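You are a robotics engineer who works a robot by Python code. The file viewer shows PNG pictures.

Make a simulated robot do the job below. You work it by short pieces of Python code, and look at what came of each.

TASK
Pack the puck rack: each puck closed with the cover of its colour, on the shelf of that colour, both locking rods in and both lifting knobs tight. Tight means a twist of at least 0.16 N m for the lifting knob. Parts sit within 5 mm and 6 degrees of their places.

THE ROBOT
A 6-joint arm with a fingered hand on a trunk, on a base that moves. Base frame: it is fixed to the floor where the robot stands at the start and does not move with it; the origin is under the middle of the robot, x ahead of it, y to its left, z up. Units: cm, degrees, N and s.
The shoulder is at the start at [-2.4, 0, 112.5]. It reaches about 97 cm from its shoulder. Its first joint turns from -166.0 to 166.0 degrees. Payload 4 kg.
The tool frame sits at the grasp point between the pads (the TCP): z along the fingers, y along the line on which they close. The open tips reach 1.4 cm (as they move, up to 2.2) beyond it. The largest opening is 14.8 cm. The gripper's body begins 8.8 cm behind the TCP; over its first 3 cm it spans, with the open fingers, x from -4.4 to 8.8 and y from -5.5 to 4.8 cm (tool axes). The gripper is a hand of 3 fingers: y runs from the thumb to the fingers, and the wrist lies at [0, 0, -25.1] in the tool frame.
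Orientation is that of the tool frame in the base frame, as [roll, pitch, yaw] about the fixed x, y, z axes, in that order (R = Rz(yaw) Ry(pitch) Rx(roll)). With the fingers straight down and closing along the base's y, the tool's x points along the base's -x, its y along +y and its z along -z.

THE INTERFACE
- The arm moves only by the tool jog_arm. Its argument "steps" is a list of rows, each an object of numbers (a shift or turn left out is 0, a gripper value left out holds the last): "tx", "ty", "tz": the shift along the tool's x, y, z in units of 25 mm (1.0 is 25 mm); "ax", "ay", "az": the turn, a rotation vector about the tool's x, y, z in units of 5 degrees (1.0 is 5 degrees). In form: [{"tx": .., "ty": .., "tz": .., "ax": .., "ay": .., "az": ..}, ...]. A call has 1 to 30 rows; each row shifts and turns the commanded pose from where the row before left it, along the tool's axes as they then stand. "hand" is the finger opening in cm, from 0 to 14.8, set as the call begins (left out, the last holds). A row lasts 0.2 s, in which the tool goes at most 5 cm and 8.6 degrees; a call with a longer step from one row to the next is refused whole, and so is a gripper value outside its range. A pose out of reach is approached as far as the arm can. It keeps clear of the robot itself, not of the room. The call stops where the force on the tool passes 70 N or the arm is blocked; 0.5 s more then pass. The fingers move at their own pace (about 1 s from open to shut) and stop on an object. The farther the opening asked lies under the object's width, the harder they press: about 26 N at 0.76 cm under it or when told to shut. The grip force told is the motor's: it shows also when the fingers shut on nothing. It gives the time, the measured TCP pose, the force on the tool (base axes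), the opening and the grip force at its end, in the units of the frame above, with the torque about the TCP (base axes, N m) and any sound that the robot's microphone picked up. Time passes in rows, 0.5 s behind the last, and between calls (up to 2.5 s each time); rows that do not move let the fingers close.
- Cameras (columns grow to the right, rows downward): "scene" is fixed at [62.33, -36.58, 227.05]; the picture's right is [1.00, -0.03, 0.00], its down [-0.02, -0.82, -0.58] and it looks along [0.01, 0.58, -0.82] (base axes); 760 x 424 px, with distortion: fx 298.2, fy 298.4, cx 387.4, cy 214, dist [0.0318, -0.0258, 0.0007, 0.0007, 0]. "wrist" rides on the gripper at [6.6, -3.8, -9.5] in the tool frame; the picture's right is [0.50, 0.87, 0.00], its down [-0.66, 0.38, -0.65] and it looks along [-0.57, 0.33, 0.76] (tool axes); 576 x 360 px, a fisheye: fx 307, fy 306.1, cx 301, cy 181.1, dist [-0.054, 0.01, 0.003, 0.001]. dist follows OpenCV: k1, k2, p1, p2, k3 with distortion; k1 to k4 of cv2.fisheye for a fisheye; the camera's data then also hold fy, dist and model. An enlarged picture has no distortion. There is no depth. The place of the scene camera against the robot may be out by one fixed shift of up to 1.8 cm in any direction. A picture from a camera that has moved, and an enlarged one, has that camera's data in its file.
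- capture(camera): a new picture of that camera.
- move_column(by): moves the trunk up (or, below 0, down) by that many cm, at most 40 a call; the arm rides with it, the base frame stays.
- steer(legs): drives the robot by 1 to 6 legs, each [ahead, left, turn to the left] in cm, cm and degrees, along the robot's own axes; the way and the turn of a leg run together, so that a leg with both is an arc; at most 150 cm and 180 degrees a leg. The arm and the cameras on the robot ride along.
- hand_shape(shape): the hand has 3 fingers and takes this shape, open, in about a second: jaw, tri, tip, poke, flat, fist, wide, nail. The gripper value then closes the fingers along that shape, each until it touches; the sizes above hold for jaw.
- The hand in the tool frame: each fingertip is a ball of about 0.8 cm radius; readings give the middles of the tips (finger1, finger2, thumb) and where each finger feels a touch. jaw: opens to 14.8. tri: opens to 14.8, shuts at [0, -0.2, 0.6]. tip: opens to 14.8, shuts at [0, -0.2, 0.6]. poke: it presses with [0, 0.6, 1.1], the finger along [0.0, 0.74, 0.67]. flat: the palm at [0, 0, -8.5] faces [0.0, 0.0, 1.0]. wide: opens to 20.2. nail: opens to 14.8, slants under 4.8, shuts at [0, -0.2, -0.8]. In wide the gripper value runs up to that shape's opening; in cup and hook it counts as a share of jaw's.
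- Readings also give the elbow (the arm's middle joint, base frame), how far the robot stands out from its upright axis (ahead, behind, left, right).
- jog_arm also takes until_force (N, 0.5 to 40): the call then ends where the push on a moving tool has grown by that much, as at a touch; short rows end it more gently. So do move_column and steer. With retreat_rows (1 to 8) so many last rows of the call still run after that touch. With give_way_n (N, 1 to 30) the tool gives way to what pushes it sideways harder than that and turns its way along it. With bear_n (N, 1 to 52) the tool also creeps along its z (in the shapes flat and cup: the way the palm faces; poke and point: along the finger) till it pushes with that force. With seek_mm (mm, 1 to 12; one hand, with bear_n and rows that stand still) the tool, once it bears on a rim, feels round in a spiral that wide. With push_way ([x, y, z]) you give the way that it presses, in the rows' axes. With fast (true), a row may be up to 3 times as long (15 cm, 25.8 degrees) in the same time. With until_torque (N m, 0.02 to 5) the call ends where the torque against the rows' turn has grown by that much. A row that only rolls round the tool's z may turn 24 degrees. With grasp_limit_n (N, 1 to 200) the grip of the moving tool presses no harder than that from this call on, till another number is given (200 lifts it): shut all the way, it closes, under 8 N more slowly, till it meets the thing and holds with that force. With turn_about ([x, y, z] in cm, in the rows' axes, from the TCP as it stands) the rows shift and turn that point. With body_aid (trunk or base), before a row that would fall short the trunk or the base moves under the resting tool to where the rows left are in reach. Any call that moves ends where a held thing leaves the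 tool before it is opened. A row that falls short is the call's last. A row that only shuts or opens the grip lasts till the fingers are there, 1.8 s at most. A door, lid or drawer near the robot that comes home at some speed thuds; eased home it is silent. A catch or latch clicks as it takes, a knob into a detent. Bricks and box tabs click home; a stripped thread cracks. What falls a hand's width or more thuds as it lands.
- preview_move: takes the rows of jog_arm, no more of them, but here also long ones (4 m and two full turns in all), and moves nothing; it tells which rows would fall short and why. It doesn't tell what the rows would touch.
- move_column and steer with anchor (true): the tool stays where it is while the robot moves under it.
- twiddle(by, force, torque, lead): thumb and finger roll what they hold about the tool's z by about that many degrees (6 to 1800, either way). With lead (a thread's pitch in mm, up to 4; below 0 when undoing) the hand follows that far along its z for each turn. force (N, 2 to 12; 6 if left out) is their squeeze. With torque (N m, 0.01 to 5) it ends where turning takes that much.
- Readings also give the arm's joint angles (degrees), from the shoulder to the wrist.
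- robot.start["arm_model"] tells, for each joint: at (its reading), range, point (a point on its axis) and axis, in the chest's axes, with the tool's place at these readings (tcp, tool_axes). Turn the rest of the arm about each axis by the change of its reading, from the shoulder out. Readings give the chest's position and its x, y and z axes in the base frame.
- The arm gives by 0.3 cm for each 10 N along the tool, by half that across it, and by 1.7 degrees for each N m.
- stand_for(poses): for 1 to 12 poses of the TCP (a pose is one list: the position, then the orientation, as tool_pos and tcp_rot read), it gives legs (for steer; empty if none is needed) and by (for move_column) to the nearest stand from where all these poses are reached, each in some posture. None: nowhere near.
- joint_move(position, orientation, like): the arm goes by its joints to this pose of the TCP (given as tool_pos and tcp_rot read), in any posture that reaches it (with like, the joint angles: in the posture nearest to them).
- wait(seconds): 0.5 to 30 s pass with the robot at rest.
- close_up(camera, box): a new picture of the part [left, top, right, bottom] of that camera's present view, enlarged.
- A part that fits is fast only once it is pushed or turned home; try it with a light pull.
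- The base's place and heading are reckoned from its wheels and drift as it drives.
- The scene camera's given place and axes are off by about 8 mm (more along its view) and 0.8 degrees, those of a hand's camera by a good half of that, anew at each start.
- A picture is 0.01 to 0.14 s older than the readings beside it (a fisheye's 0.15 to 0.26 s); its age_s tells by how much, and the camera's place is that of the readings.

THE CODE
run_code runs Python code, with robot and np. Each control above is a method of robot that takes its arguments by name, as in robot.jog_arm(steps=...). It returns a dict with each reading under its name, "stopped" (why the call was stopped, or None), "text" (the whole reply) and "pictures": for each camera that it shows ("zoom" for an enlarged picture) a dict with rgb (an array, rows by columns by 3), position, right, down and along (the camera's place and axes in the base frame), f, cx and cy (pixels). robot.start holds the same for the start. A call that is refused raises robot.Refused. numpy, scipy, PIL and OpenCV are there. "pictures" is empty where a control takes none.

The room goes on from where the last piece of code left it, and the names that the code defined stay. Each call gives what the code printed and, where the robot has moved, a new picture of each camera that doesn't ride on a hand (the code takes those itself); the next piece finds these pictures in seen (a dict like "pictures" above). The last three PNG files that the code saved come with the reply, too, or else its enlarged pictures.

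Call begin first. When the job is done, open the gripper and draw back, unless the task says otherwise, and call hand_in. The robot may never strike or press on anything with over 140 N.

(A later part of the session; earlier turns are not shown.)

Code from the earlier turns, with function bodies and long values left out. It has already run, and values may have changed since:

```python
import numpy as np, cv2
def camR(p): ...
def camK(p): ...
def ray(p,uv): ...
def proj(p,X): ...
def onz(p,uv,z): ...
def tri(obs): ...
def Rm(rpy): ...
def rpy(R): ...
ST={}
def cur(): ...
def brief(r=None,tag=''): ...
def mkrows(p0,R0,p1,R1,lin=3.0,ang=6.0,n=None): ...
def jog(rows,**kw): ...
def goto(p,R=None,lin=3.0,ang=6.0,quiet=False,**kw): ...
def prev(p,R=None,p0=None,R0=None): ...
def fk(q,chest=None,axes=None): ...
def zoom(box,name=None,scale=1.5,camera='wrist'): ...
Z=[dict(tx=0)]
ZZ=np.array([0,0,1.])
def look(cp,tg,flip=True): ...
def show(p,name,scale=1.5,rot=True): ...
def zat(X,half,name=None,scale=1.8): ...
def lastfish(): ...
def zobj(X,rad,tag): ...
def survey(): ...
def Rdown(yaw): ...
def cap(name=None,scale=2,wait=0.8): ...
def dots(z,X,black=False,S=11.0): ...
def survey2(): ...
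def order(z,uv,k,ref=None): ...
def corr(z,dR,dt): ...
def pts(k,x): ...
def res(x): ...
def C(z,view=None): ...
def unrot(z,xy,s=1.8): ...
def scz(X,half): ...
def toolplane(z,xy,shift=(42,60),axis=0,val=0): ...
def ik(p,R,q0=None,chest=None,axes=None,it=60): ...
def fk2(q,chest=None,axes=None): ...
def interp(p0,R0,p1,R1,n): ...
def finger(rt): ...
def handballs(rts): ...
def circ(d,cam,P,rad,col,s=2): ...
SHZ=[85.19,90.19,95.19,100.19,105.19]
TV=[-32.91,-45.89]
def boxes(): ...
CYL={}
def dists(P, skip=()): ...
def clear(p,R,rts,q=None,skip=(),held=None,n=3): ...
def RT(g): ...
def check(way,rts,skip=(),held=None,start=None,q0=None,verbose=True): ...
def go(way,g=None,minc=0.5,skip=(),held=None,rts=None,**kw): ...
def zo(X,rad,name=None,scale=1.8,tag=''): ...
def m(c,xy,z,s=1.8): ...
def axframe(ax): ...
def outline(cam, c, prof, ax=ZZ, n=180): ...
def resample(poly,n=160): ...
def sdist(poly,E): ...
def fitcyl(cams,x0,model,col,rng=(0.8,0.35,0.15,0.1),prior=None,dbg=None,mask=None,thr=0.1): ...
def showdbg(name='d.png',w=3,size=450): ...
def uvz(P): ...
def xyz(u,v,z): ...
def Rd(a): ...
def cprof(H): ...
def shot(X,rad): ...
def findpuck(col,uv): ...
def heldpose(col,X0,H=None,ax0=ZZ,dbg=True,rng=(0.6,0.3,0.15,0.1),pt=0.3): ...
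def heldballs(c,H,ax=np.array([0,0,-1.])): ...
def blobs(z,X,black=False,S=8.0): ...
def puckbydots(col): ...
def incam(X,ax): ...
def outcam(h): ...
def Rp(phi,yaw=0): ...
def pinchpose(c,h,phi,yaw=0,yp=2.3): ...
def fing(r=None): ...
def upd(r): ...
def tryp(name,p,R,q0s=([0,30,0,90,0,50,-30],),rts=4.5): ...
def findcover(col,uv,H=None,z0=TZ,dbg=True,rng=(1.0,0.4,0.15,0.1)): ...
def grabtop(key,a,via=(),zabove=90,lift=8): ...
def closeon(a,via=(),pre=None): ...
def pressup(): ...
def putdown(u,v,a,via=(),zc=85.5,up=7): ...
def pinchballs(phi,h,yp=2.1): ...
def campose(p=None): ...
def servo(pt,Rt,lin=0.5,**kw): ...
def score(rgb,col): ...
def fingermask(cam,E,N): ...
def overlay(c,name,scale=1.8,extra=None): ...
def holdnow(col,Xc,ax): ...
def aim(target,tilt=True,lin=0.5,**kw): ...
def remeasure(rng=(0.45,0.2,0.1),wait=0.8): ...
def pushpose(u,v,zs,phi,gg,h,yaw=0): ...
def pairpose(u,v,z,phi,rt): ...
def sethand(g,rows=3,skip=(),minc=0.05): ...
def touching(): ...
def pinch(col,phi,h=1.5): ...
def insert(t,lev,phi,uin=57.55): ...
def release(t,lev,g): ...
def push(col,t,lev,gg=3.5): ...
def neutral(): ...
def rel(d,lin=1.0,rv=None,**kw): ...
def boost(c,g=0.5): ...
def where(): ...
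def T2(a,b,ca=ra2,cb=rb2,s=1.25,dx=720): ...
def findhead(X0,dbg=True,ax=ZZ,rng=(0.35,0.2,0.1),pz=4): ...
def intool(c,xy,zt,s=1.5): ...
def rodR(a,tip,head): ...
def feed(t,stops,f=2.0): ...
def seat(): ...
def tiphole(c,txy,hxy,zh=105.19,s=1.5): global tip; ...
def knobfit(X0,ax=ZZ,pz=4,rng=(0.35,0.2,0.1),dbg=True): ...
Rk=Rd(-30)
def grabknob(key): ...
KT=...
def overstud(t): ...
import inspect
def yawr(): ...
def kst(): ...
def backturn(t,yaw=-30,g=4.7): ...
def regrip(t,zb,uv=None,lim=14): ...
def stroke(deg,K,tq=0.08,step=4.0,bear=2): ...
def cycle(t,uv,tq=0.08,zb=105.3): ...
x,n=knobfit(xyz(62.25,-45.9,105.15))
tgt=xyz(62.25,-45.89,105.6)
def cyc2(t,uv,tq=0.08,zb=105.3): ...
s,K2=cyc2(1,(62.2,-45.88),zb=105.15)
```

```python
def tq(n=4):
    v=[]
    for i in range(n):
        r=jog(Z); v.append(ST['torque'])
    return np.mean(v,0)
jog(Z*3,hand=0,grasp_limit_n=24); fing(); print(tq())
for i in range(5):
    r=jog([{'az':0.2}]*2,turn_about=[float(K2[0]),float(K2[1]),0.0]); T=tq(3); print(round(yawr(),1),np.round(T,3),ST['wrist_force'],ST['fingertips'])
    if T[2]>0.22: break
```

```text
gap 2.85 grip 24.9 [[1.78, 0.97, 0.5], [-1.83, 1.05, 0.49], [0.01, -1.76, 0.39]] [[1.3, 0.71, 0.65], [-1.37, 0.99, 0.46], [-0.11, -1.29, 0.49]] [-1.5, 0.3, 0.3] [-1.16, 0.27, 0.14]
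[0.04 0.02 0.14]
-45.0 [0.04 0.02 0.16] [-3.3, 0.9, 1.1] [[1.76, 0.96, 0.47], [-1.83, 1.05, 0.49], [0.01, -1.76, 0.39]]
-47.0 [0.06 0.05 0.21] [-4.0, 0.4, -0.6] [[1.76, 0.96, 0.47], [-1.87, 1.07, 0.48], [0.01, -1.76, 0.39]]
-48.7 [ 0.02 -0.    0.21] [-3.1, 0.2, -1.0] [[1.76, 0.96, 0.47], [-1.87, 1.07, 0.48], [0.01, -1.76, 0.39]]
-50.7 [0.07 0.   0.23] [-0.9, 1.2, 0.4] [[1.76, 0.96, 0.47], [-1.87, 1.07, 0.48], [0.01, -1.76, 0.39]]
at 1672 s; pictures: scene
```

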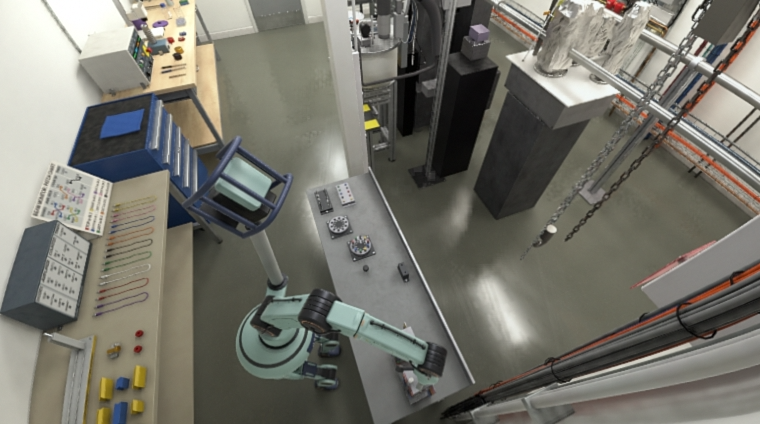

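```python
T=tq(8); print(T)
for i in range(3):
    if T[2]>0.245: break
    r=jog([{'az':0.15}]*2,turn_about=[float(K2[0]),float(K2[1]),0.0]); T=tq(6); print(round(yawr(),1),np.round(T,3),ST['wrist_force'], 'sound' in r['text'])
print(r['text'])
```

```text
[ 0.05 -0.    0.24]
-52.2 [ 0.05 -0.02  0.24] [-0.4, -0.5, 0.6] False
-54.0 [0.03 0.03 0.28] [-3.1, 0.5, 0.1] False
t: 1677.5
tool_pos: [74.55, -19.85, 108.03]
tcp_rot: [179.8, -0.3, 147.7]
wrist_force: [-4.3, -0.4, 0.3]
torque: [0.02, 0.03, 0.29]
finger_gap: 2.82
grip_force: 23.8
shape: jaw
fingertips: [[1.76, 0.96, 0.47], [-1.87, 1.07, 0.48], [0.01, -1.76, 0.39]]
touch: [[1.32, 0.83, 0.64], [-1.48, 0.87, 0.49], [-0.14, -1.3, 0.46]]
joint angles: [20.6, 29.8, 0.0, 71.1, 3.1, 72.2, -79.1]
elbow: [42.94, -8.15, 140.25]
joints allow a turn about the tool's z of: [250.0, -90.0]
trunk travel left (down, up): [-27.5, 4.2]
robot x, y, heading: [21.29, 0.27, -0.5]
stands out: [60.1, 27.8, 34.6, 26.0]
chest position: [15.62, 0.05, 112.87]
chest axes: [[0.9913, -0.0037, -0.1319], [0.0037, 1.0, 0.0], [0.1319, -0.0005, 0.9913]]
at 1679 s; pictures: scene
```

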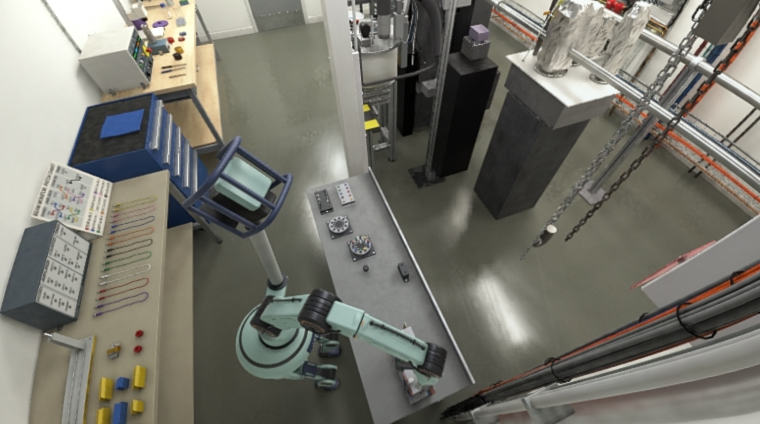

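```python
jog(Z*5,hand=4.6); fing(); assert not touching()
print(tq(3))
r=rel([0,0,3.5],lin=0.6,until_force=4); print(r['stopped'])
CYL['knobR']=(62.25,-45.89,1.6,105.19,108.35)
go([(xyz(62.25,-45.9,115),Rk)]); c=cap(); show(c,'a.png',1.5)
go([(xyz(62,-12,115),Rk),(xyz(59.65,12.1,100),Rk)],lin=3)
c=cap(); show(c,'b.png',1.5)
```

```text
gap 4.52 grip 0.1 [[2.73, 1.61, 0.62], [-2.66, 1.5, 0.61], [0.0, -3.1, 0.6]] None [0.2, -0.2, 1.0] [-0.91, -0.12, -0.1]
[-0.01  0.01  0.  ]
None
at 1692 s; pictures: scene, a.png, b.png
```

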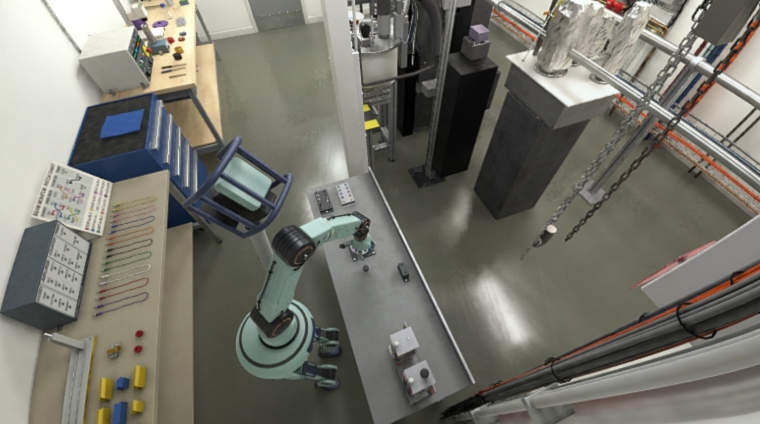

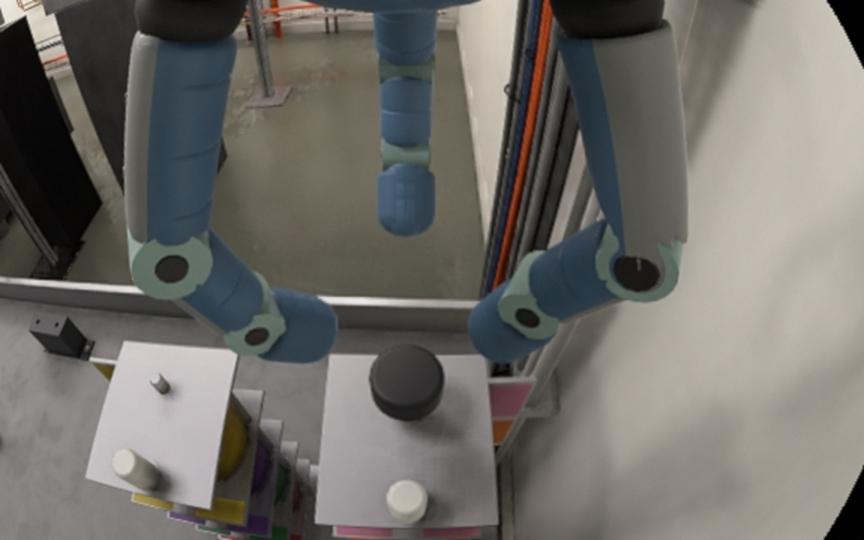

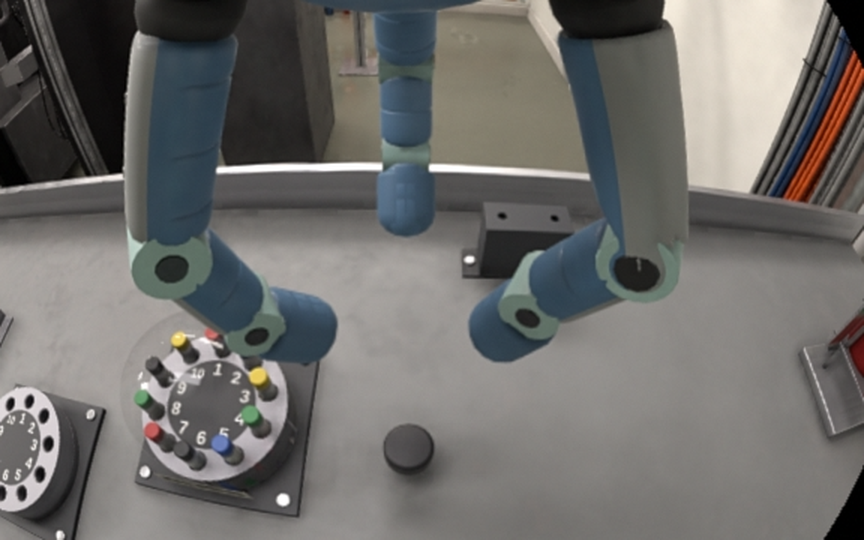

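```python
KT=grabknob('knobA')
c,xk=overstud(0)
print(KT, uvz(xk))
```

```text
[59.73 11.99 80.18] 156
gap 2.62 grip 8.1 [[1.93, 1.1, 0.67], [-1.67, 0.98, 0.62], [-0.06, -1.97, 0.66]] [[1.51, 0.73, 0.53], [-1.16, 0.79, 0.6], [-0.02, -1.52, 0.62]] [-0.7, -0.4, 0.5] [0.42, 0.24, 0.1]
[59.92 12.01 83.05]
in hand [0.14 0.07 2.89] 101 2.8385853967101724
gap 2.62 grip 8.9 [[1.93, 1.1, 0.67], [-1.67, 0.98, 0.62], [-0.06, -1.97, 0.66]] [[1.49, 0.69, 0.58], [-1.2, 0.74, 0.58], [-0.01, -1.49, 0.64]] [-0.1, -0.3, -0.3] [-0.02, -0.09, -0.05]
[ 62.29 -32.96 108.6 ] 98 [0.12 0.09 2.89] [9.1, 16.0, 0.0, 87.4, 1.2, 68.9, -91.5]
[0.14 0.07 2.89] [ 62.29 -32.96 108.6 ]
at 1713 s; pictures: scene, a.png
```

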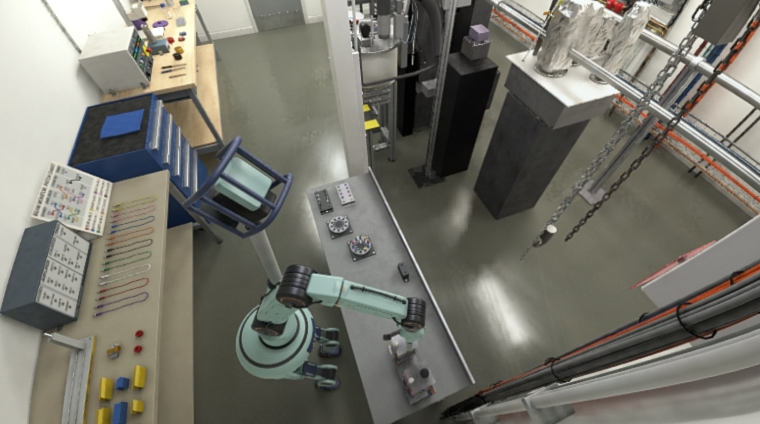

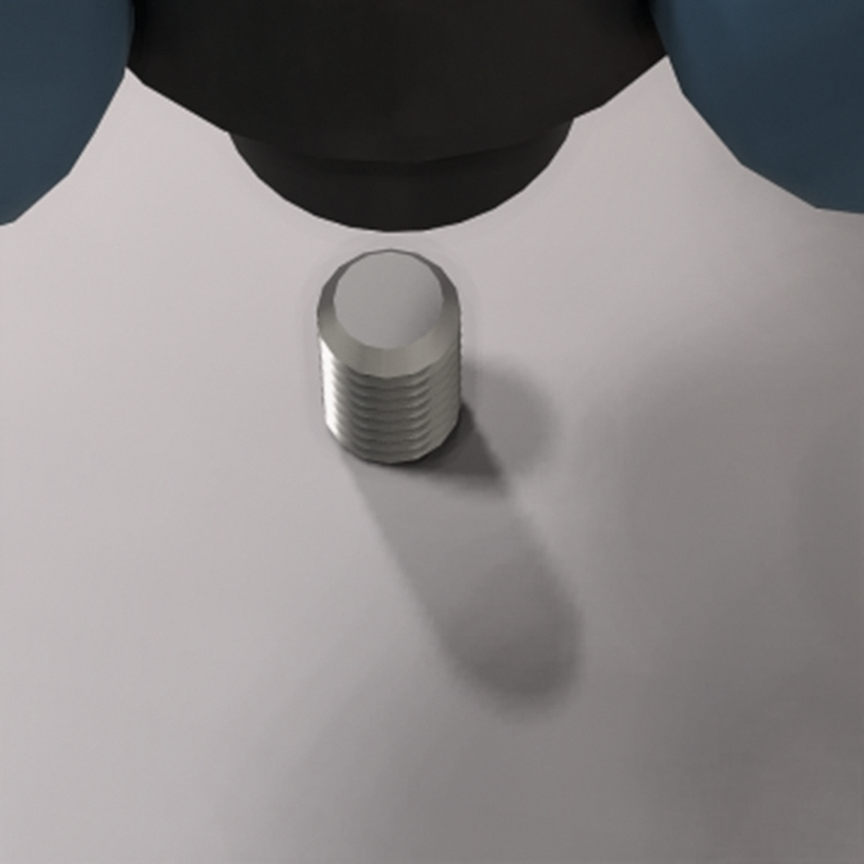

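```python
st=onz(c,unrot(c,[(388,299)],1.5),106.39); st=np.array(st).reshape(-1,3)[0]; print(uvz(st), uvz(xk), uvz(st)-uvz(xk))
b=onz(c,unrot(c,[(392,403)],1.5),105.19); print(uvz(np.array(b).reshape(-1,3)[0]))
```

```text
[ 62.27 -32.88 106.39] [ 62.29 -32.96 108.6 ] [-0.03  0.08 -2.21]
[ 62.27 -32.88 105.19]
at 1713 s; pictures: none, as the robot has not moved
```

```python
d=st-xk; d[2]=0
r=rel(d+np.array([0,0,-1.5]),lin=0.3,until_force=2); print(r['stopped'])
c=cap(wait=1.0); p,Rc=campose(); x,n=knobfit(p+Rc@KT); print(uvz(x),n,Rc.T@(x-p))
r=rel([0,0,-1.3],lin=0.1,until_force=2); print(r['stopped']); kst()
c=cap(wait=1.0); show(c,'a.png',1.5); p,Rc=campose(); x,n=knobfit(p+Rc@KT); print(uvz(x),n,Rc.T@(x-p)); kst(); fing()
```

```text
None
[ 62.3  -32.7  107.21] 95 [0.12 0.09 2.89]
None
knob [ 62.3  -32.92 105.84] yaw -29.7 q7 -91.4 F [0.3, 0.2, -0.6] None T [0.02, 0.02, 0.0] gap 2.67 stop None
[ 62.3  -32.95 105.81] 88 [0.15 0.09 2.89]
knob [ 62.3  -32.9  105.85] yaw -29.7 q7 -91.4 F [0.1, 0.9, 0.0] [0.04, 0.02, -0.14] T [-0.04, 0.01, -0.04] gap 2.64 stop None
gap 2.64 grip 8.4 [[1.94, 1.1, 0.55], [-1.74, 0.94, 0.59], [0.07, -1.97, 0.48]] [[1.54, 0.88, 0.58], [-1.24, 0.75, 0.76], [0.02, -1.47, 0.63]] [0.1, 0.9, 0.0] [0.04, 0.02, -0.14]
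at 1719 s; pictures: scene, a.png
```

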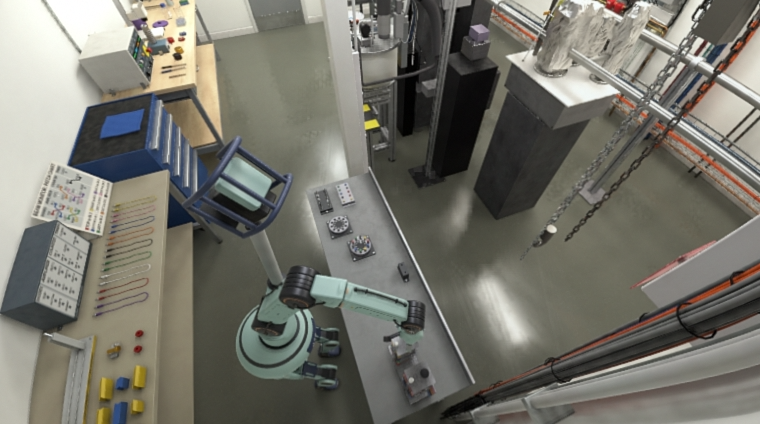

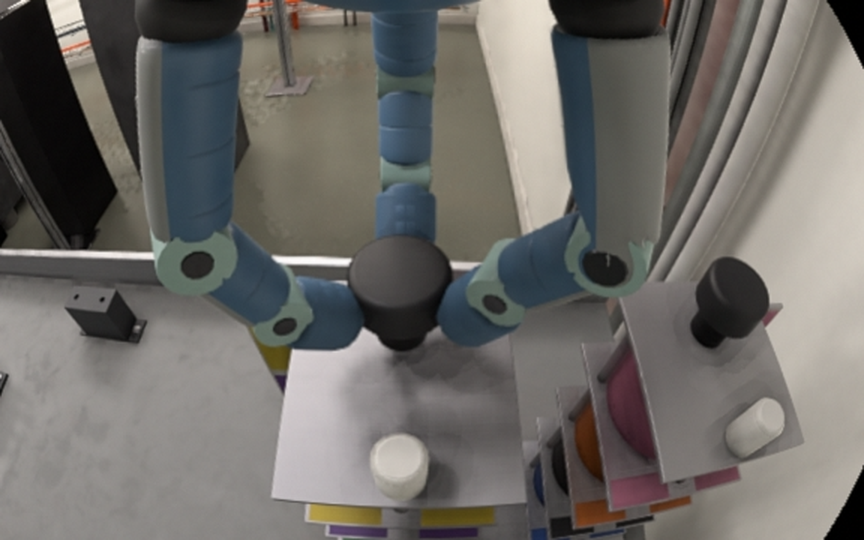

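```python
S0=xyz(62.27,TV[0],105.1)
print([ (a,clear(S0-Rd(a)@np.array([0.1,0.1,2.9]),Rd(a),RT(2.6))[0]) for a in range(-30,-271,-30)])
r=rel([0,0,-0.5],lin=0.05,until_force=2); print(r['stopped']); kst()
K2=np.array([0.1,0.1,2.9])
s=stroke(120,K2,0.08,bear=3)
if not s: s=stroke(120,K2,0.08,bear=3)
c=cap(); show(c,'a.png',1.5); kst(); p,Rc=campose(); x,n=knobfit(p+Rc@KT); print(uvz(x),n,Rc.T@(x-p))
```

```text
[(-30, (0.83, 'stud0', 'f0_l2')), (-60, (0.96, 'stud0', 'f0_l2')), (-90, (0.67, 'rodL', 'f2_l2')), (-120, (0.85, 'stud0', 'f0_l2')), (-150, (0.97, 'stud0', 'f1_l2')), (-180, (0.86, 'stud0', 'f0_l2')), (-210, (0.71, 'rodL', 'f1_l2')), (-240, (0.96, 'stud0', 'f0_l2')), (-270, (0.84, 'stud0', 'f0_l2'))]
stopped in row 6: the force on the tool changed by as much as was asked; the commanded pose now lies on the row's line, as far along as the tool got
knob [ 62.37 -32.99 105.51] yaw -29.7 q7 -91.4 F [0.7, 0.0, 0.9] None T [0.05, 0.0, -0.01] gap 2.61 stop stopped in row 6: the force on the tool changed by as much as was asked; the commanded pose now lies on the row's line, as far along as the tool got
knob [ 62.18 -33.   105.55] yaw -150.1 q7 29.0 F [-1.1, -2.4, 3.3] None T [-0.02, 0.01, 0.02] gap 2.68 stop None
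knob [ 62.31 -32.89 105.48] yaw 90.2 q7 149.2 F [-2.9, 0.1, 3.1] None T [-0.04, 0.02, 0.0] gap 2.69 stop None
knob [ 62.3  -32.88 105.48] yaw 90.2 q7 149.3 F [-2.8, 0.0, 2.2] [-2.54, -0.34, 2.94] T [0.0, 0.04, 0.01] gap 2.69 stop None
[ 62.24 -32.82 105.65] 102 [0.14 0.13 2.84]
at 1734 s; pictures: scene, a.png
```

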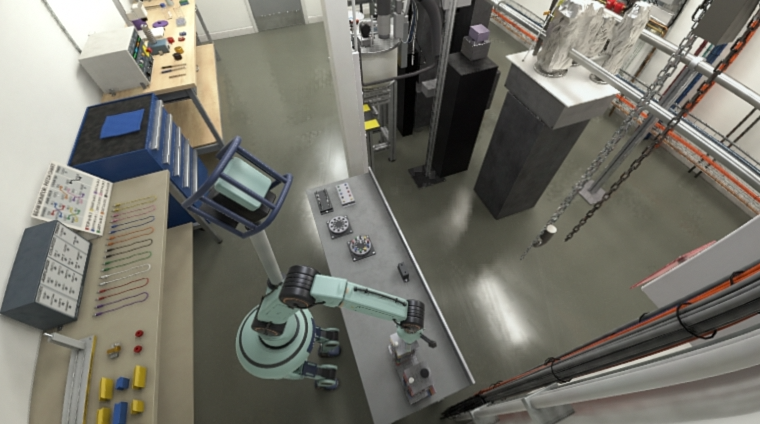

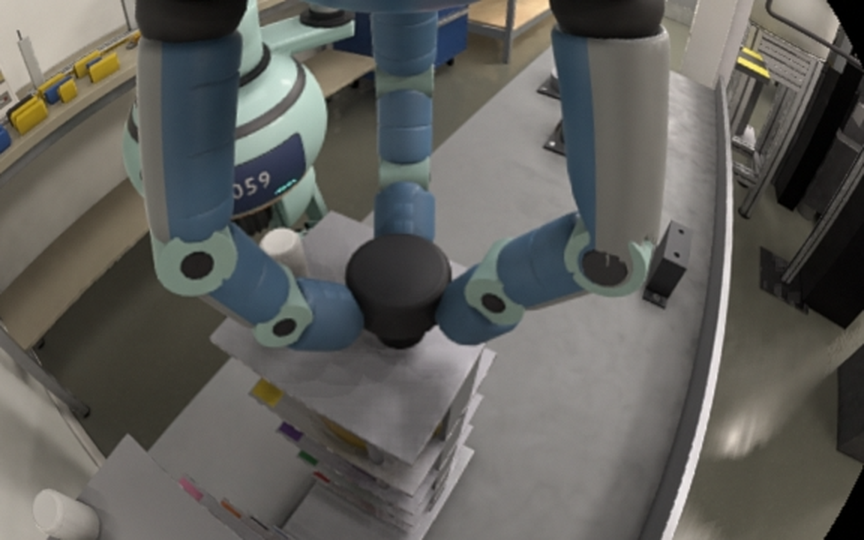

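```python
UVL=(62.24,-32.9)
for i,zb in enumerate((105.55,105.45,105.35)):
    backturn(0); x,n=knobfit(xyz(UVL[0],UVL[1],zb)); print('free',uvz(x),n)
    assert n>80 and np.linalg.norm(uvz(x)[:2]-UVL)<0.35
    s,K2=cyc2(0,UVL,zb=zb); print(i,s)
    if s: break
```

```text
gap 4.84 grip 0.0 [[2.75, 1.58, 0.63], [-2.69, 1.57, 0.67], [-0.03, -3.14, 0.57]] None [-0.4, 0.5, 0.4] [-0.14, -0.12, 0.4]
knob [ 62.2  -32.83 108.45] yaw -30.1 q7 -90.9 F [0.4, -0.7, -0.6] [-0.43, 0.07, -0.18] T [0.01, 0.01, -0.01] gap 4.84 stop None
free [ 62.32 -32.8  105.55] 144
gap 2.65 grip 9.8 [[1.99, 1.11, 0.5], [-1.83, 0.97, 0.62], [-0.02, -1.73, 0.5]] [[1.45, 0.9, 0.63], [-1.28, 0.75, 0.61], [0.0, -1.24, 0.63]] [2.3, 0.9, 0.7] [0.95, 0.2, 0.15]
knob [ 62.16 -33.08 105.57] yaw -30.1 q7 -91.2 F [2.3, 0.9, 0.7] [0.95, 0.2, 0.15] T [0.02, 0.02, 0.03] gap 2.65 stop None
held [ 62.32 -32.92 105.51] 100 [0.12 0.29 2.93]
knob [ 62.12 -32.7  105.5 ] yaw -150.1 q7 29.2 F [-3.3, -1.2, 2.8] None T [-0.03, 0.02, 0.02] gap 2.71 stop None
knob [ 62.56 -32.98 105.46] yaw 90.1 q7 149.1 F [-1.5, 5.7, 2.5] None T [0.06, 0.01, -0.02] gap 2.66 stop None
knob [ 62.55 -32.99 105.46] yaw 90.1 q7 149.1 F [-0.1, 4.9, 2.3] [-0.37, 4.09, 2.58] T [-0.01, 0.02, 0.0] gap 2.65 stop None
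0 None
gap 4.83 grip 0.0 [[2.8, 1.59, 0.45], [-2.58, 1.62, 0.48], [0.01, -3.05, 0.59]] None [-0.4, 0.5, -0.8] [-0.08, 0.37, -0.02]
knob [ 62.24 -32.84 108.36] yaw -30.2 q7 -91.1 F [-0.4, -0.7, 0.1] [0.13, 0.22, 0.22] T [-0.02, 0.0, -0.01] gap 4.83 stop None
free [ 62.33 -32.94 105.4 ] 141
gap 2.68 grip 13.8 [[1.82, 1.01, 0.45], [-1.92, 1.11, 0.52], [0.01, -1.76, 0.55]] [[1.36, 0.82, 0.54], [-1.45, 0.81, 0.5], [-0.08, -1.31, 0.59]] [-1.3, -1.5, -1.2] [-0.2, -0.35, 0.39]
knob [ 62.02 -32.83 105.49] yaw -30.2 q7 -91.1 F [-1.3, -1.5, -1.2] [-0.2, -0.35, 0.39] T [-0.02, 0.0, 0.0] gap 2.68 stop None
held [ 62.39 -32.96 105.42] 90 [-0.06  0.22  2.94]
knob [ 62.37 -32.66 105.43] yaw -149.9 q7 29.3 F [-3.1, 1.9, 3.8] None T [-0.02, 0.0, 0.04] gap 2.71 stop None
knob [ 62.51 -33.2  105.42] yaw 90.0 q7 149.3 F [3.9, 0.4, 2.6] None T [0.0, 0.04, 0.06] gap 2.67 stop None
knob [ 62.5  -33.2  105.42] yaw 90.0 q7 149.3 F [4.5, 0.4, 2.9] [5.09, 0.16, 2.11] T [0.02, 0.0, 0.02] gap 2.68 stop None
1 None
gap 4.64 grip 0.0 [[2.81, 1.67, 0.54], [-2.65, 1.58, 0.56], [-0.05, -3.13, 0.56]] None [-0.2, 0.2, 0.9] [-0.01, 0.01, 0.22]
knob [ 62.12 -32.97 108.32] yaw -30.1 q7 -90.7 F [0.5, -0.1, -0.4] [0.07, -0.02, 0.08] T [-0.01, 0.01, 0.01] gap 4.64 stop None
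free [ 62.37 -33.   105.28] 140
gap 2.35 grip 9.9 [[1.78, 1.01, 0.66], [-1.95, 1.07, 0.59], [-0.03, -1.88, 0.58]] [[1.32, 0.9, 0.78], [-1.49, 1.04, 0.72], [0.02, -1.43, 0.62]] [-0.1, -0.2, 0.4] [0.05, -0.12, 0.32]
knob [ 62.15 -32.82 105.52] yaw -30.1 q7 -90.7 F [-0.1, -0.2, 0.4] [0.05, -0.12, 0.32] T [-0.01, -0.01, -0.04] gap 2.35 stop None
Traceback (most recent call last):
  File "code136", line 5, in <module>
    s,K2=cyc2(0,UVL,zb=zb); print(i,s)
         ~~~~^^^^^^^^^^^^^
  File "code128", line 2, in cyc2
    regrip(t,zb,uv=uv)
    ~~~~~~^^^^^^^^^^^^
  File "code120", line 8, in regrip
    assert 2.4<ST['finger_gap']<3.4 and None not in ST['touch']
           ^^^^^^^^^^^^^^^^^^^^^^^^^^^^^^^^^^^^^^^^^^^^^^^^^^^^
AssertionError
at 1802 s; pictures: scene, a.png
```

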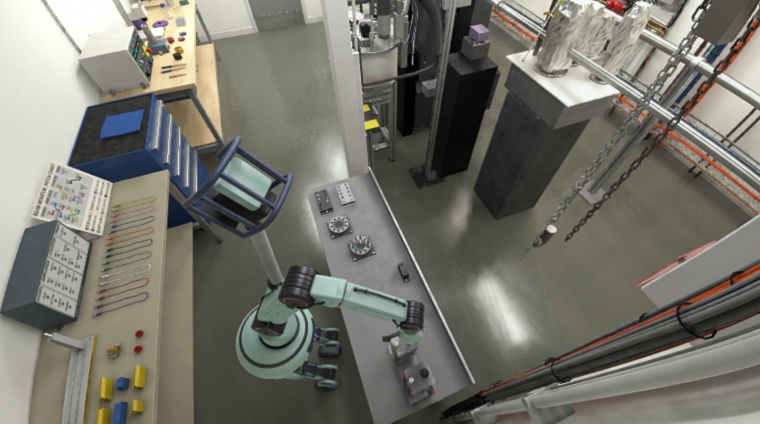

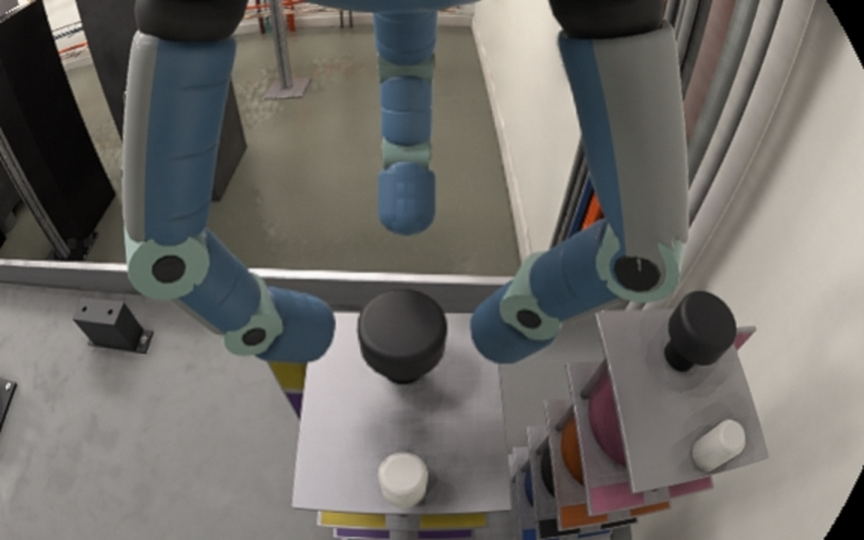

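```python
c=cap(); fing(); p,Rc=campose(); x,n=knobfit(p+Rc@KT); K2=Rc.T@(x-p); print('held',uvz(x),n,K2); show(c,'b.png',1.5)
assert None not in ST['touch'] and n>60
K2=(K2+np.array([0,0.15,3.0]))/2
s=stroke(120,K2)
if not s: s=stroke(120,K2)
def regrip(t,zb,uv=None,lim=14):
    u,v=uv if uv is not None else (62.27,TV[t])
    R=Rd(round(yawr())); pt=xyz(u,v,zb)-R@np.array([0,0.15,3.0])
    p,_=campose(); d=pt-p
    if np.linalg.norm(d[:2])>0.08: rel([d[0],d[1],0],lin=0.3)
    r=rel([0,0,d[2]],lin=0.5,until_force=3); assert not r['stopped'], r['stopped']
    jog(Z*6,hand=0,grasp_limit_n=lim); fing(); kst()
    assert 2.2<ST['finger_gap']<3.4 and None not in ST['touch']
UVL=(62.28,-32.93)
if not s:
  for i,zb in enumerate((105.2,105.1)):
    backturn(0); x,n=knobfit(xyz(UVL[0],UVL[1],zb)); print('free',uvz(x),n)
    assert n>80 and np.linalg.norm(uvz(x)[:2]-UVL)<0.35
    s,K2=cyc2(0,UVL,zb=zb); print(i,s)
    if s: break
```

```text
gap 2.35 grip 9.9 [[1.78, 1.01, 0.66], [-1.95, 1.07, 0.59], [-0.03, -1.88, 0.58]] [[1.25, 0.75, 0.7], [-1.43, 0.93, 0.7], [-0.05, -1.43, 0.63]] [0.1, 0.1, 0.6] [-0.24, -0.26, 0.72]
held [ 62.37 -32.8  105.29] 92 [-0.11  0.2   3.03]
knob [ 62.5  -32.69 105.42] yaw -150.1 q7 29.4 F [1.0, 1.0, 0.1] None T [0.01, 0.03, 0.0] gap 2.35 stop None
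knob [ 62.42 -33.21 105.48] yaw 89.7 q7 149.5 F [1.5, 0.1, 2.6] None T [0.0, 0.02, 0.02] gap 2.38 stop None
gap 4.81 grip 0.2 [[2.65, 1.6, 0.64], [-2.8, 1.57, 0.61], [0.06, -3.15, 0.62]] None [0.7, 0.4, -0.7] [0.17, -0.38, 1.27]
knob [ 62.18 -32.83 108.33] yaw -30.0 q7 -91.1 F [-0.1, 0.0, 0.1] [0.0, -0.03, -0.12] T [0.0, -0.04, 0.01] gap 4.81 stop None
free [ 62.32 -32.83 105.28] 143
gap 2.62 grip 13.8 [[2.06, 1.15, 0.62], [-1.79, 0.97, 0.46], [-0.01, -1.76, 0.52]] [[1.63, 0.94, 0.6], [-1.34, 0.82, 0.64], [0.0, -1.25, 0.54]] [1.0, 0.9, 0.2] [0.14, 0.2, 0.15]
knob [ 62.28 -33.15 105.32] yaw -30.0 q7 -91.4 F [1.0, 0.9, 0.2] [0.14, 0.2, 0.15] T [0.03, -0.04, -0.01] gap 2.62 stop None
held [ 62.28 -32.8  105.29] 97 [0.1  0.32 2.81]
knob [ 62.24 -32.89 105.16] yaw -149.9 q7 28.7 F [-5.0, 1.3, 3.0] None T [0.01, 0.04, 0.05] gap 2.57 stop None
knob [ 62.49 -33.01 105.12] yaw 90.2 q7 149.0 F [-0.8, 3.4, 3.1] None T [0.0, 0.07, 0.03] gap 2.56 stop None
knob [ 62.5  -33.   105.12] yaw 90.1 q7 149.1 F [-0.9, 4.7, 2.7] [-0.54, 3.61, 2.67] T [0.0, 0.07, 0.04] gap 2.56 stop None
0 None
gap 4.65 grip 0.2 [[2.74, 1.58, 0.6], [-2.81, 1.57, 0.67], [-0.01, -3.06, 0.63]] None [0.3, 0.5, 0.4] [-0.1, 0.22, 0.3]
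knob [ 62.21 -33.02 108.07] yaw -30.1 q7 -91.2 F [-0.2, -0.5, 0.4] [-0.04, -0.04, -0.01] T [-0.01, 0.02, 0.0] gap 4.65 stop None
free [ 62.24 -32.89 105.16] 143
gap 2.61 grip 9.5 [[2.03, 1.16, 0.61], [-1.57, 1.1, 0.65], [-0.03, -2.04, 0.59]] [[1.63, 0.87, 0.48], [-1.24, 0.73, 0.61], [-0.03, -1.48, 0.58]] [-0.5, -0.3, -0.7] [-0.07, -0.01, 0.12]
knob [ 62.36 -32.99 105.27] yaw -30.1 q7 -91.0 F [-0.5, -0.3, -0.7] [-0.07, -0.01, 0.12] T [-0.02, -0.01, 0.02] gap 2.61 stop None
held [ 62.32 -32.94 105.23] 97 [0.2  0.11 2.89]
knob [ 62.39 -33.12 105.19] yaw -150.1 q7 29.1 F [-2.2, -3.7, 3.3] None T [-0.03, 0.0, 0.03] gap 2.63 stop None
knob [ 62.42 -32.78 105.12] yaw 94.3 q7 145.1 F [-3.2, 0.4, 0.7] None T [-0.05, -0.01, 0.1] gap 2.53 stop stopped in row 30: the torque grew by the amount asked; the commanded pose is now the measured one
knob [ 62.43 -32.78 105.12] yaw 94.4 q7 145.1 F [-2.8, 0.1, 0.8] [-2.9, 0.29, 1.07] T [-0.03, 0.0, 0.13] gap 2.56 stop None
1 stopped in row 30: the torque grew by the amount asked; the commanded pose is now the measured one
at 1871 s; pictures: scene, b.png, a.png
```

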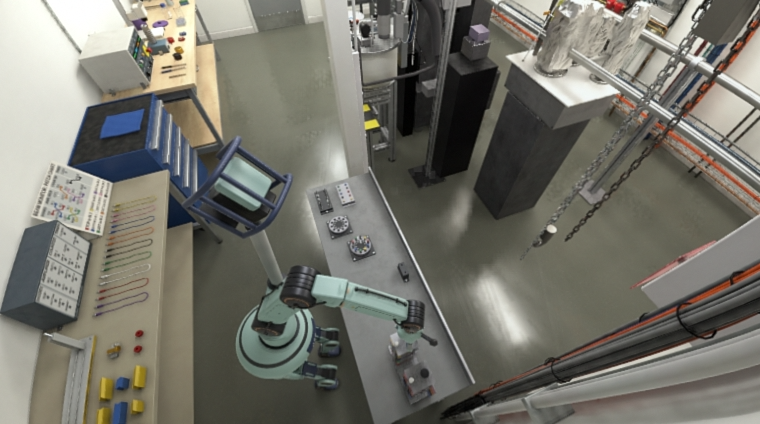

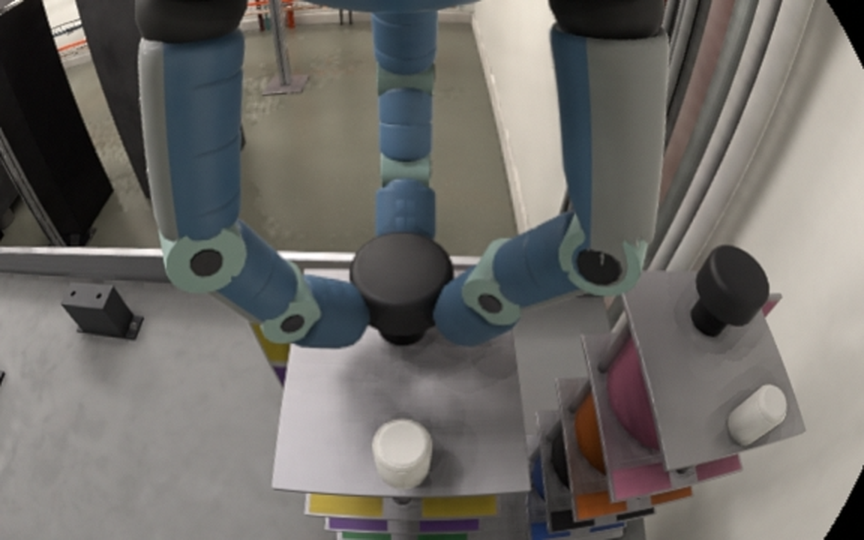

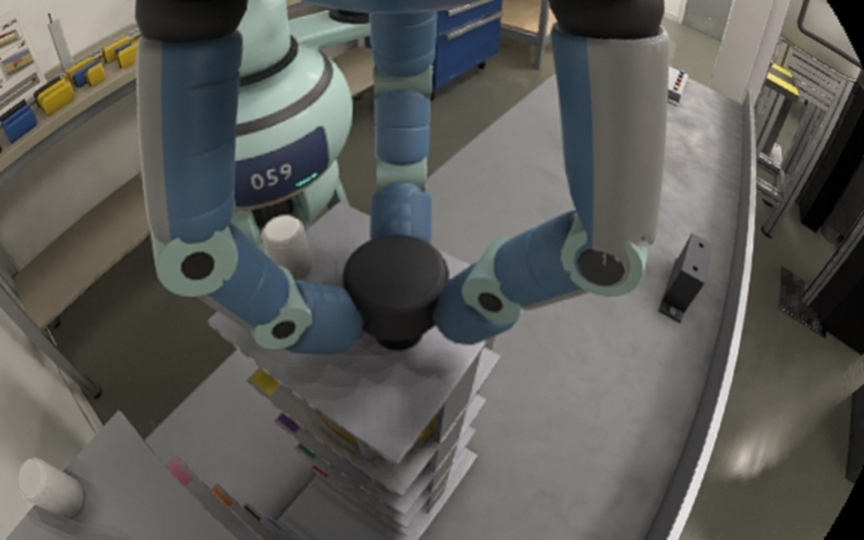

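```python
jog(Z*3,hand=0,grasp_limit_n=24); fing(); print(tq())
for i in range(10):
    r=jog([{'az':0.17}]*2,turn_about=[float(K2[0]),float(K2[1]),0.0]); T=tq(5); print(round(yawr(),1),ST['joint angles'][6],np.round(T,3),ST['wrist_force'],r['stopped'])
    if T[2]>0.25 or ST['joint angles'][6]>164: break
print(tq(6)); print(ST['text'])
```

```text
gap 2.62 grip 24.0 [[1.99, 1.13, 0.6], [-1.54, 1.11, 0.51], [-0.03, -1.77, 0.46]] [[1.64, 0.96, 0.63], [-1.08, 0.87, 0.59], [-0.01, -1.38, 0.49]] [-2.8, 1.0, -0.5] [-2.47, 0.39, -0.04]
[-0.01  0.06  0.16]
92.7 146.6 [0.01 0.01 0.18] [0.1, 2.6, 1.0] None
91.2 148.2 [ 0.04 -0.01  0.2 ] [0.1, 2.9, 0.5] None
89.5 150.0 [ 0.01 -0.01  0.22] [0.5, 0.4, -0.1] None
87.8 151.4 [-0.   -0.02  0.24] [0.5, -0.1, 0.9] None
86.2 153.3 [ 0.01 -0.01  0.25] [-0.2, -0.8, 0.0] None
[-0.01 -0.    0.26]
t: 1900.7
tool_pos: [70.12, -7.55, 108.0]
tcp_rot: [-180.0, -0.2, -72.3]
wrist_force: [-0.1, -0.6, -0.2]
mean force: [0.01, -0.17, 0.23]
torque: [-0.01, 0.0, 0.25]
finger_gap: 2.55
grip_force: 24.2
shape: jaw
fingertips: [[1.96, 1.1, 0.52], [-1.56, 1.0, 0.51], [0.0, -1.89, 0.47]]
touch: [[1.48, 0.88, 0.54], [-1.24, 0.76, 0.53], [0.02, -1.35, 0.58]]
joint angles: [8.5, 17.6, 0.0, 91.0, 1.1, 63.8, 153.3]
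elbow: [37.83, -2.29, 144.83]
joints allow a turn about the tool's z of: [10.0, -320.0]
trunk travel left (down, up): [-27.5, 4.2]
robot x, y, heading: [21.29, 0.27, -0.5]
stands out: [57.4, 27.8, 34.6, 26.0]
chest position: [15.68, 0.06, 113.03]
chest axes: [[0.9912, -0.0037, -0.1322], [0.0037, 1.0, 0.0], [0.1322, -0.0005, 0.9912]]
at 1901 s; pictures: scene
```

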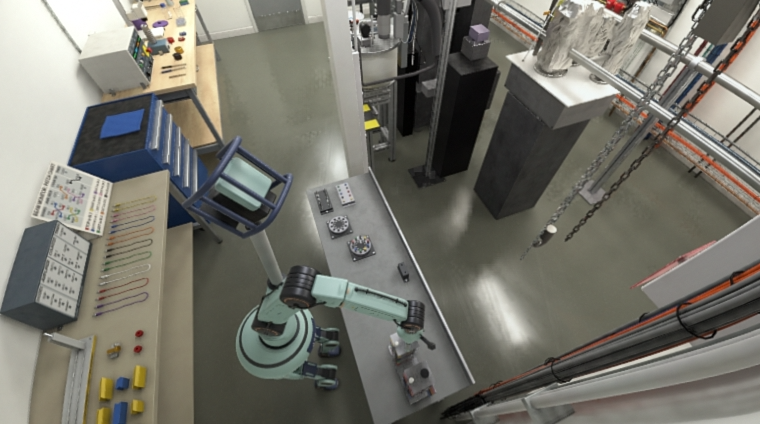

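```python
backturn(0)
CYL['knobL']=(62.25,-32.91,1.6,105.19,108.35)
go([(xyz(62.25,TV[0],116),Rk)])
for cam,tg in [((40,-16,115),(60,-39,97)),((38,-30,108),(60,-39,96)),((36,-39.4,108),(58,-39.4,95)),((40,-39.4,112),(58,-39.4,96))]:
    try:
        p,R=look(xyz(*cam),xyz(*tg)); print(cam,uvz(p)); check([(xyz(52,-30,118),Rk),(p,R)],RT(4.8))
    except Exception as e: print(cam,'ERR',e)
```

```text
gap 4.82 grip 0.1 [[2.63, 1.58, 0.66], [-2.73, 1.67, 0.63], [-0.04, -3.17, 0.55]] None [0.1, 0.3, 0.7] [0.2, -0.17, 0.28]
knob [ 62.12 -32.71 108.01] yaw -30.0 q7 -90.9 F [-0.2, 0.3, 0.7] [-0.2, 0.12, -0.24] T [-0.02, 0.03, 0.0] gap 4.82 stop None
(40, -16, 115) [ 46.87 -24.01 108.28]
check: clear (6.55, 'knobL', 'f1_l2') ikerr 0.00 jump 8 lim 9 |q6|min 36 q [  3. -18.   0. 138. -12.  36. -27.]
(38, -30, 108) [ 48.12 -34.22 101.98]
check: clear (2.87, 'rodL', 'f1_l2') ikerr 0.01 jump 8 lim 12 |q6|min 23 q [  27.   -1.    0.  135.   35.   23. -117.]
(36, -39.4, 108) [ 46.55 -39.47 101.27]
check: clear (3.88, 'rodL', 'f1_l2') ikerr 0.00 jump 6 lim 24 |q6|min 37 q [  37.    8.    0.  123.   34.   37. -145.]
(40, -39.4, 112) [ 49.06 -39.47 103.38]
check: clear (2.47, 'shelf0_4', 'f1_l2') ikerr 0.00 jump 3 lim 34 |q6|min 46 q [  29.   10.    0.  113.   13.   46. -119.]
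at 1910 s; pictures: scene, a.png
```

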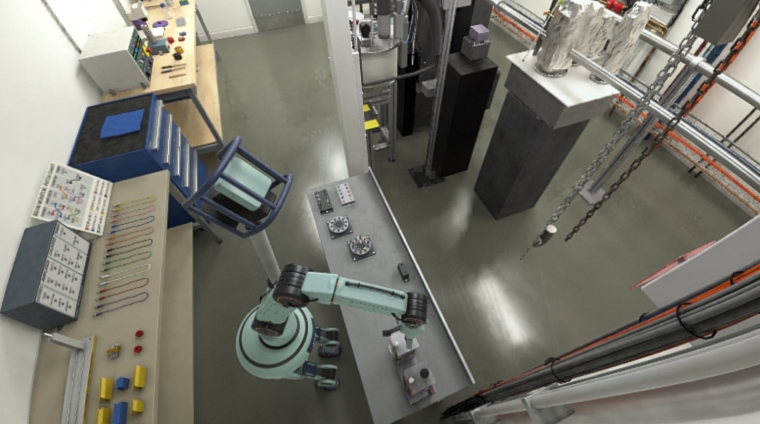

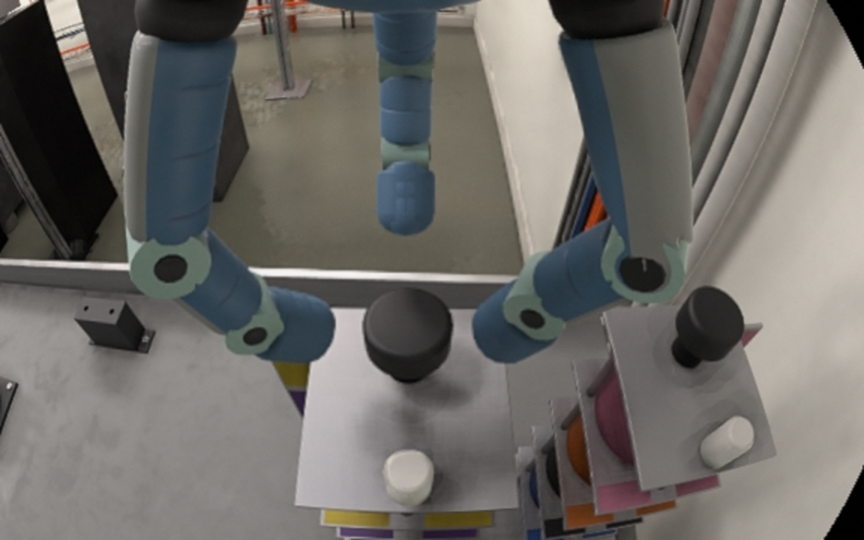

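```python
go([(xyz(50,-32,119),Rk)])
sethand(14.5)
p,R=look(xyz(33,-39.4,107),xyz(58,-39.4,96)); print(uvz(p))
check([(p+8*ZZ,R),(p,R)],RT(14.5))
go([(p+8*ZZ,R),(p,R)],minc=1.5)
c=cap(wait=1.2); show(c,'a.png',2)
c2=shot(xyz(59,-39.4,96),14); show(c2,'b.png',1.8)
```

```text
[ 44.27 -39.47 101.57]
check: clear (4.11, 'shelf1_4', 'f1_l2') ikerr 0.00 jump 8 lim 9 |q6|min 39 q [  44.    6.    0.  128.   49.   39. -163.]
at 1917 s; pictures: scene, a.png, b.png
```

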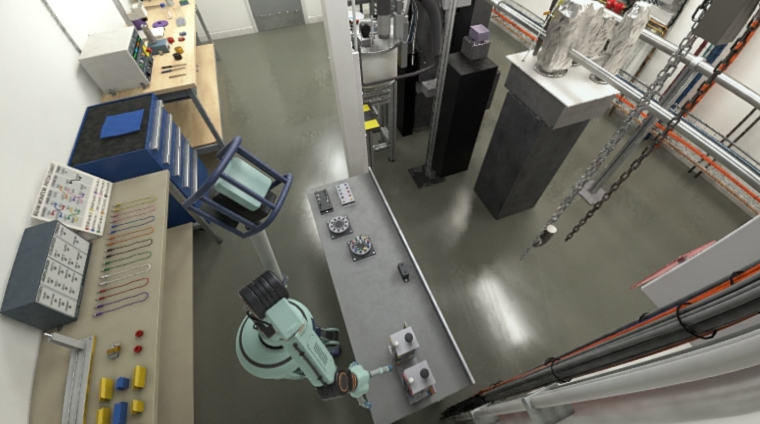

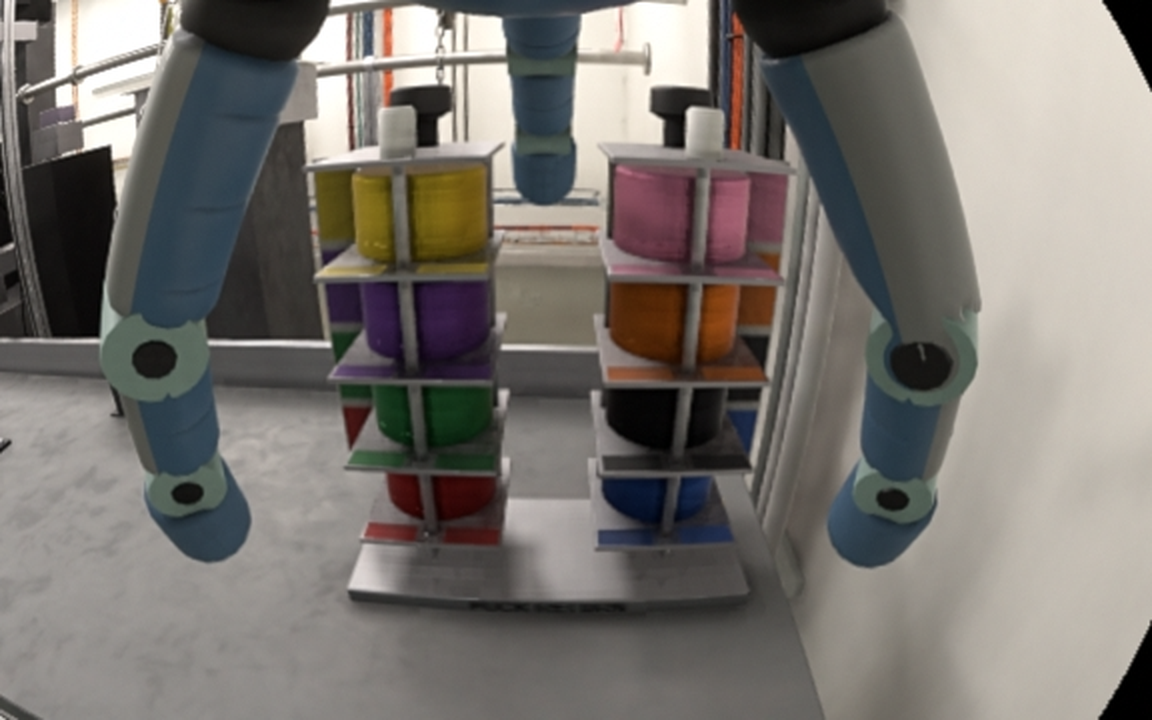

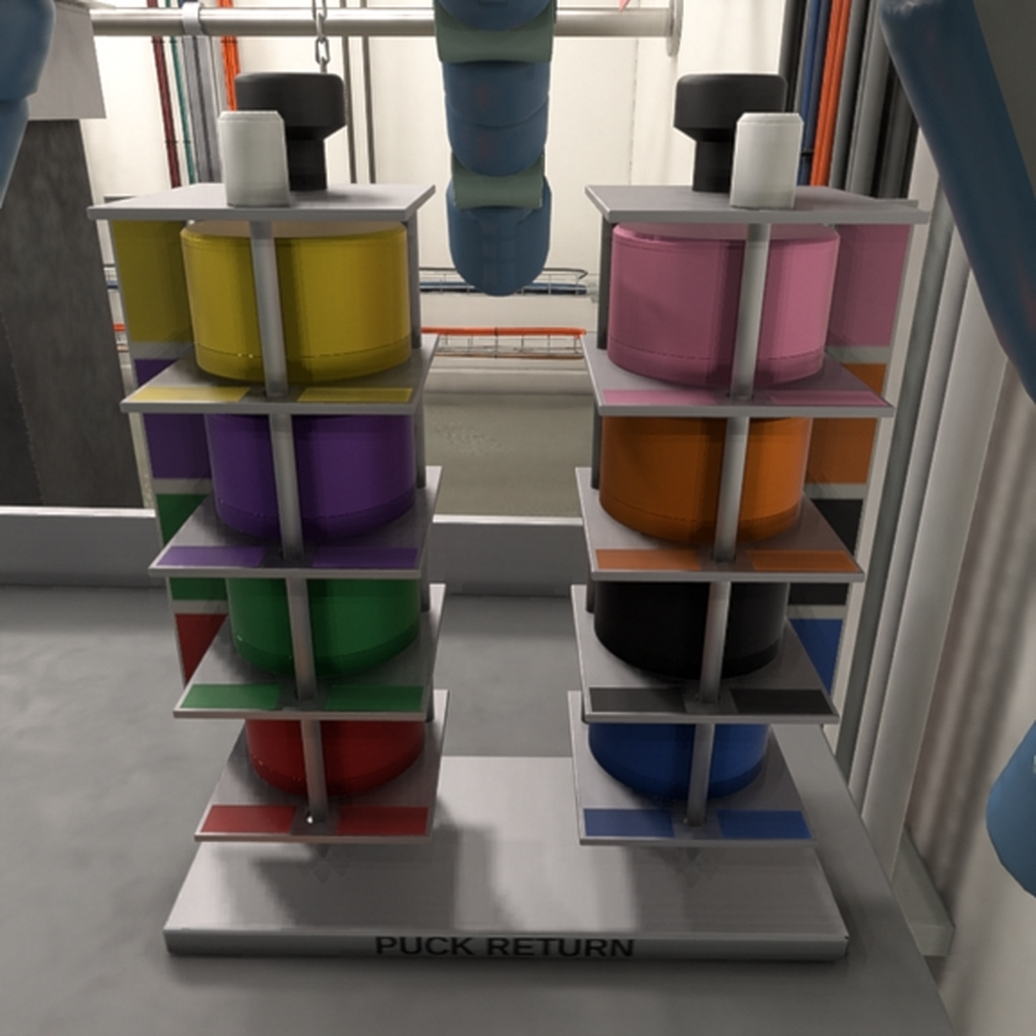

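```python
import cv2
from PIL import Image
def projp(c,P):
    d=np.atleast_2d(P)-np.array(c['position']); z=d@np.array(c['along'])
    return np.c_[c['cx']+c['f']*(d@np.array(c['right']))/z, c['cy']+c['f']*(d@np.array(c['down']))/z]
ims=[]
for t in (0,1):
    c2=shot(xyz(60,TV[t],96.5),11.5)
    S_=2; im=cv2.resize(np.ascontiguousarray(c2['rgb']),None,fx=S_,fy=S_,interpolation=cv2.INTER_CUBIC)
    for z in SHZ[:4]:
        a=np.radians(np.arange(95,266,8)); P=np.array([xyz(61.3+3.35*np.cos(x),TV[t]+3.35*np.sin(x),z) for x in a])
        for q in projp(c2,P): cv2.circle(im,(int((q[0]+.5)*S_),int((q[1]+.5)*S_)),2,(0,255,255),-1)
    ims.append(im[::-1,::-1][:,im.shape[1]//5:-im.shape[1]//5])
Image.fromarray(np.hstack(ims)).save('a.png')
```

```text
at 1917 s; pictures: a.png
```

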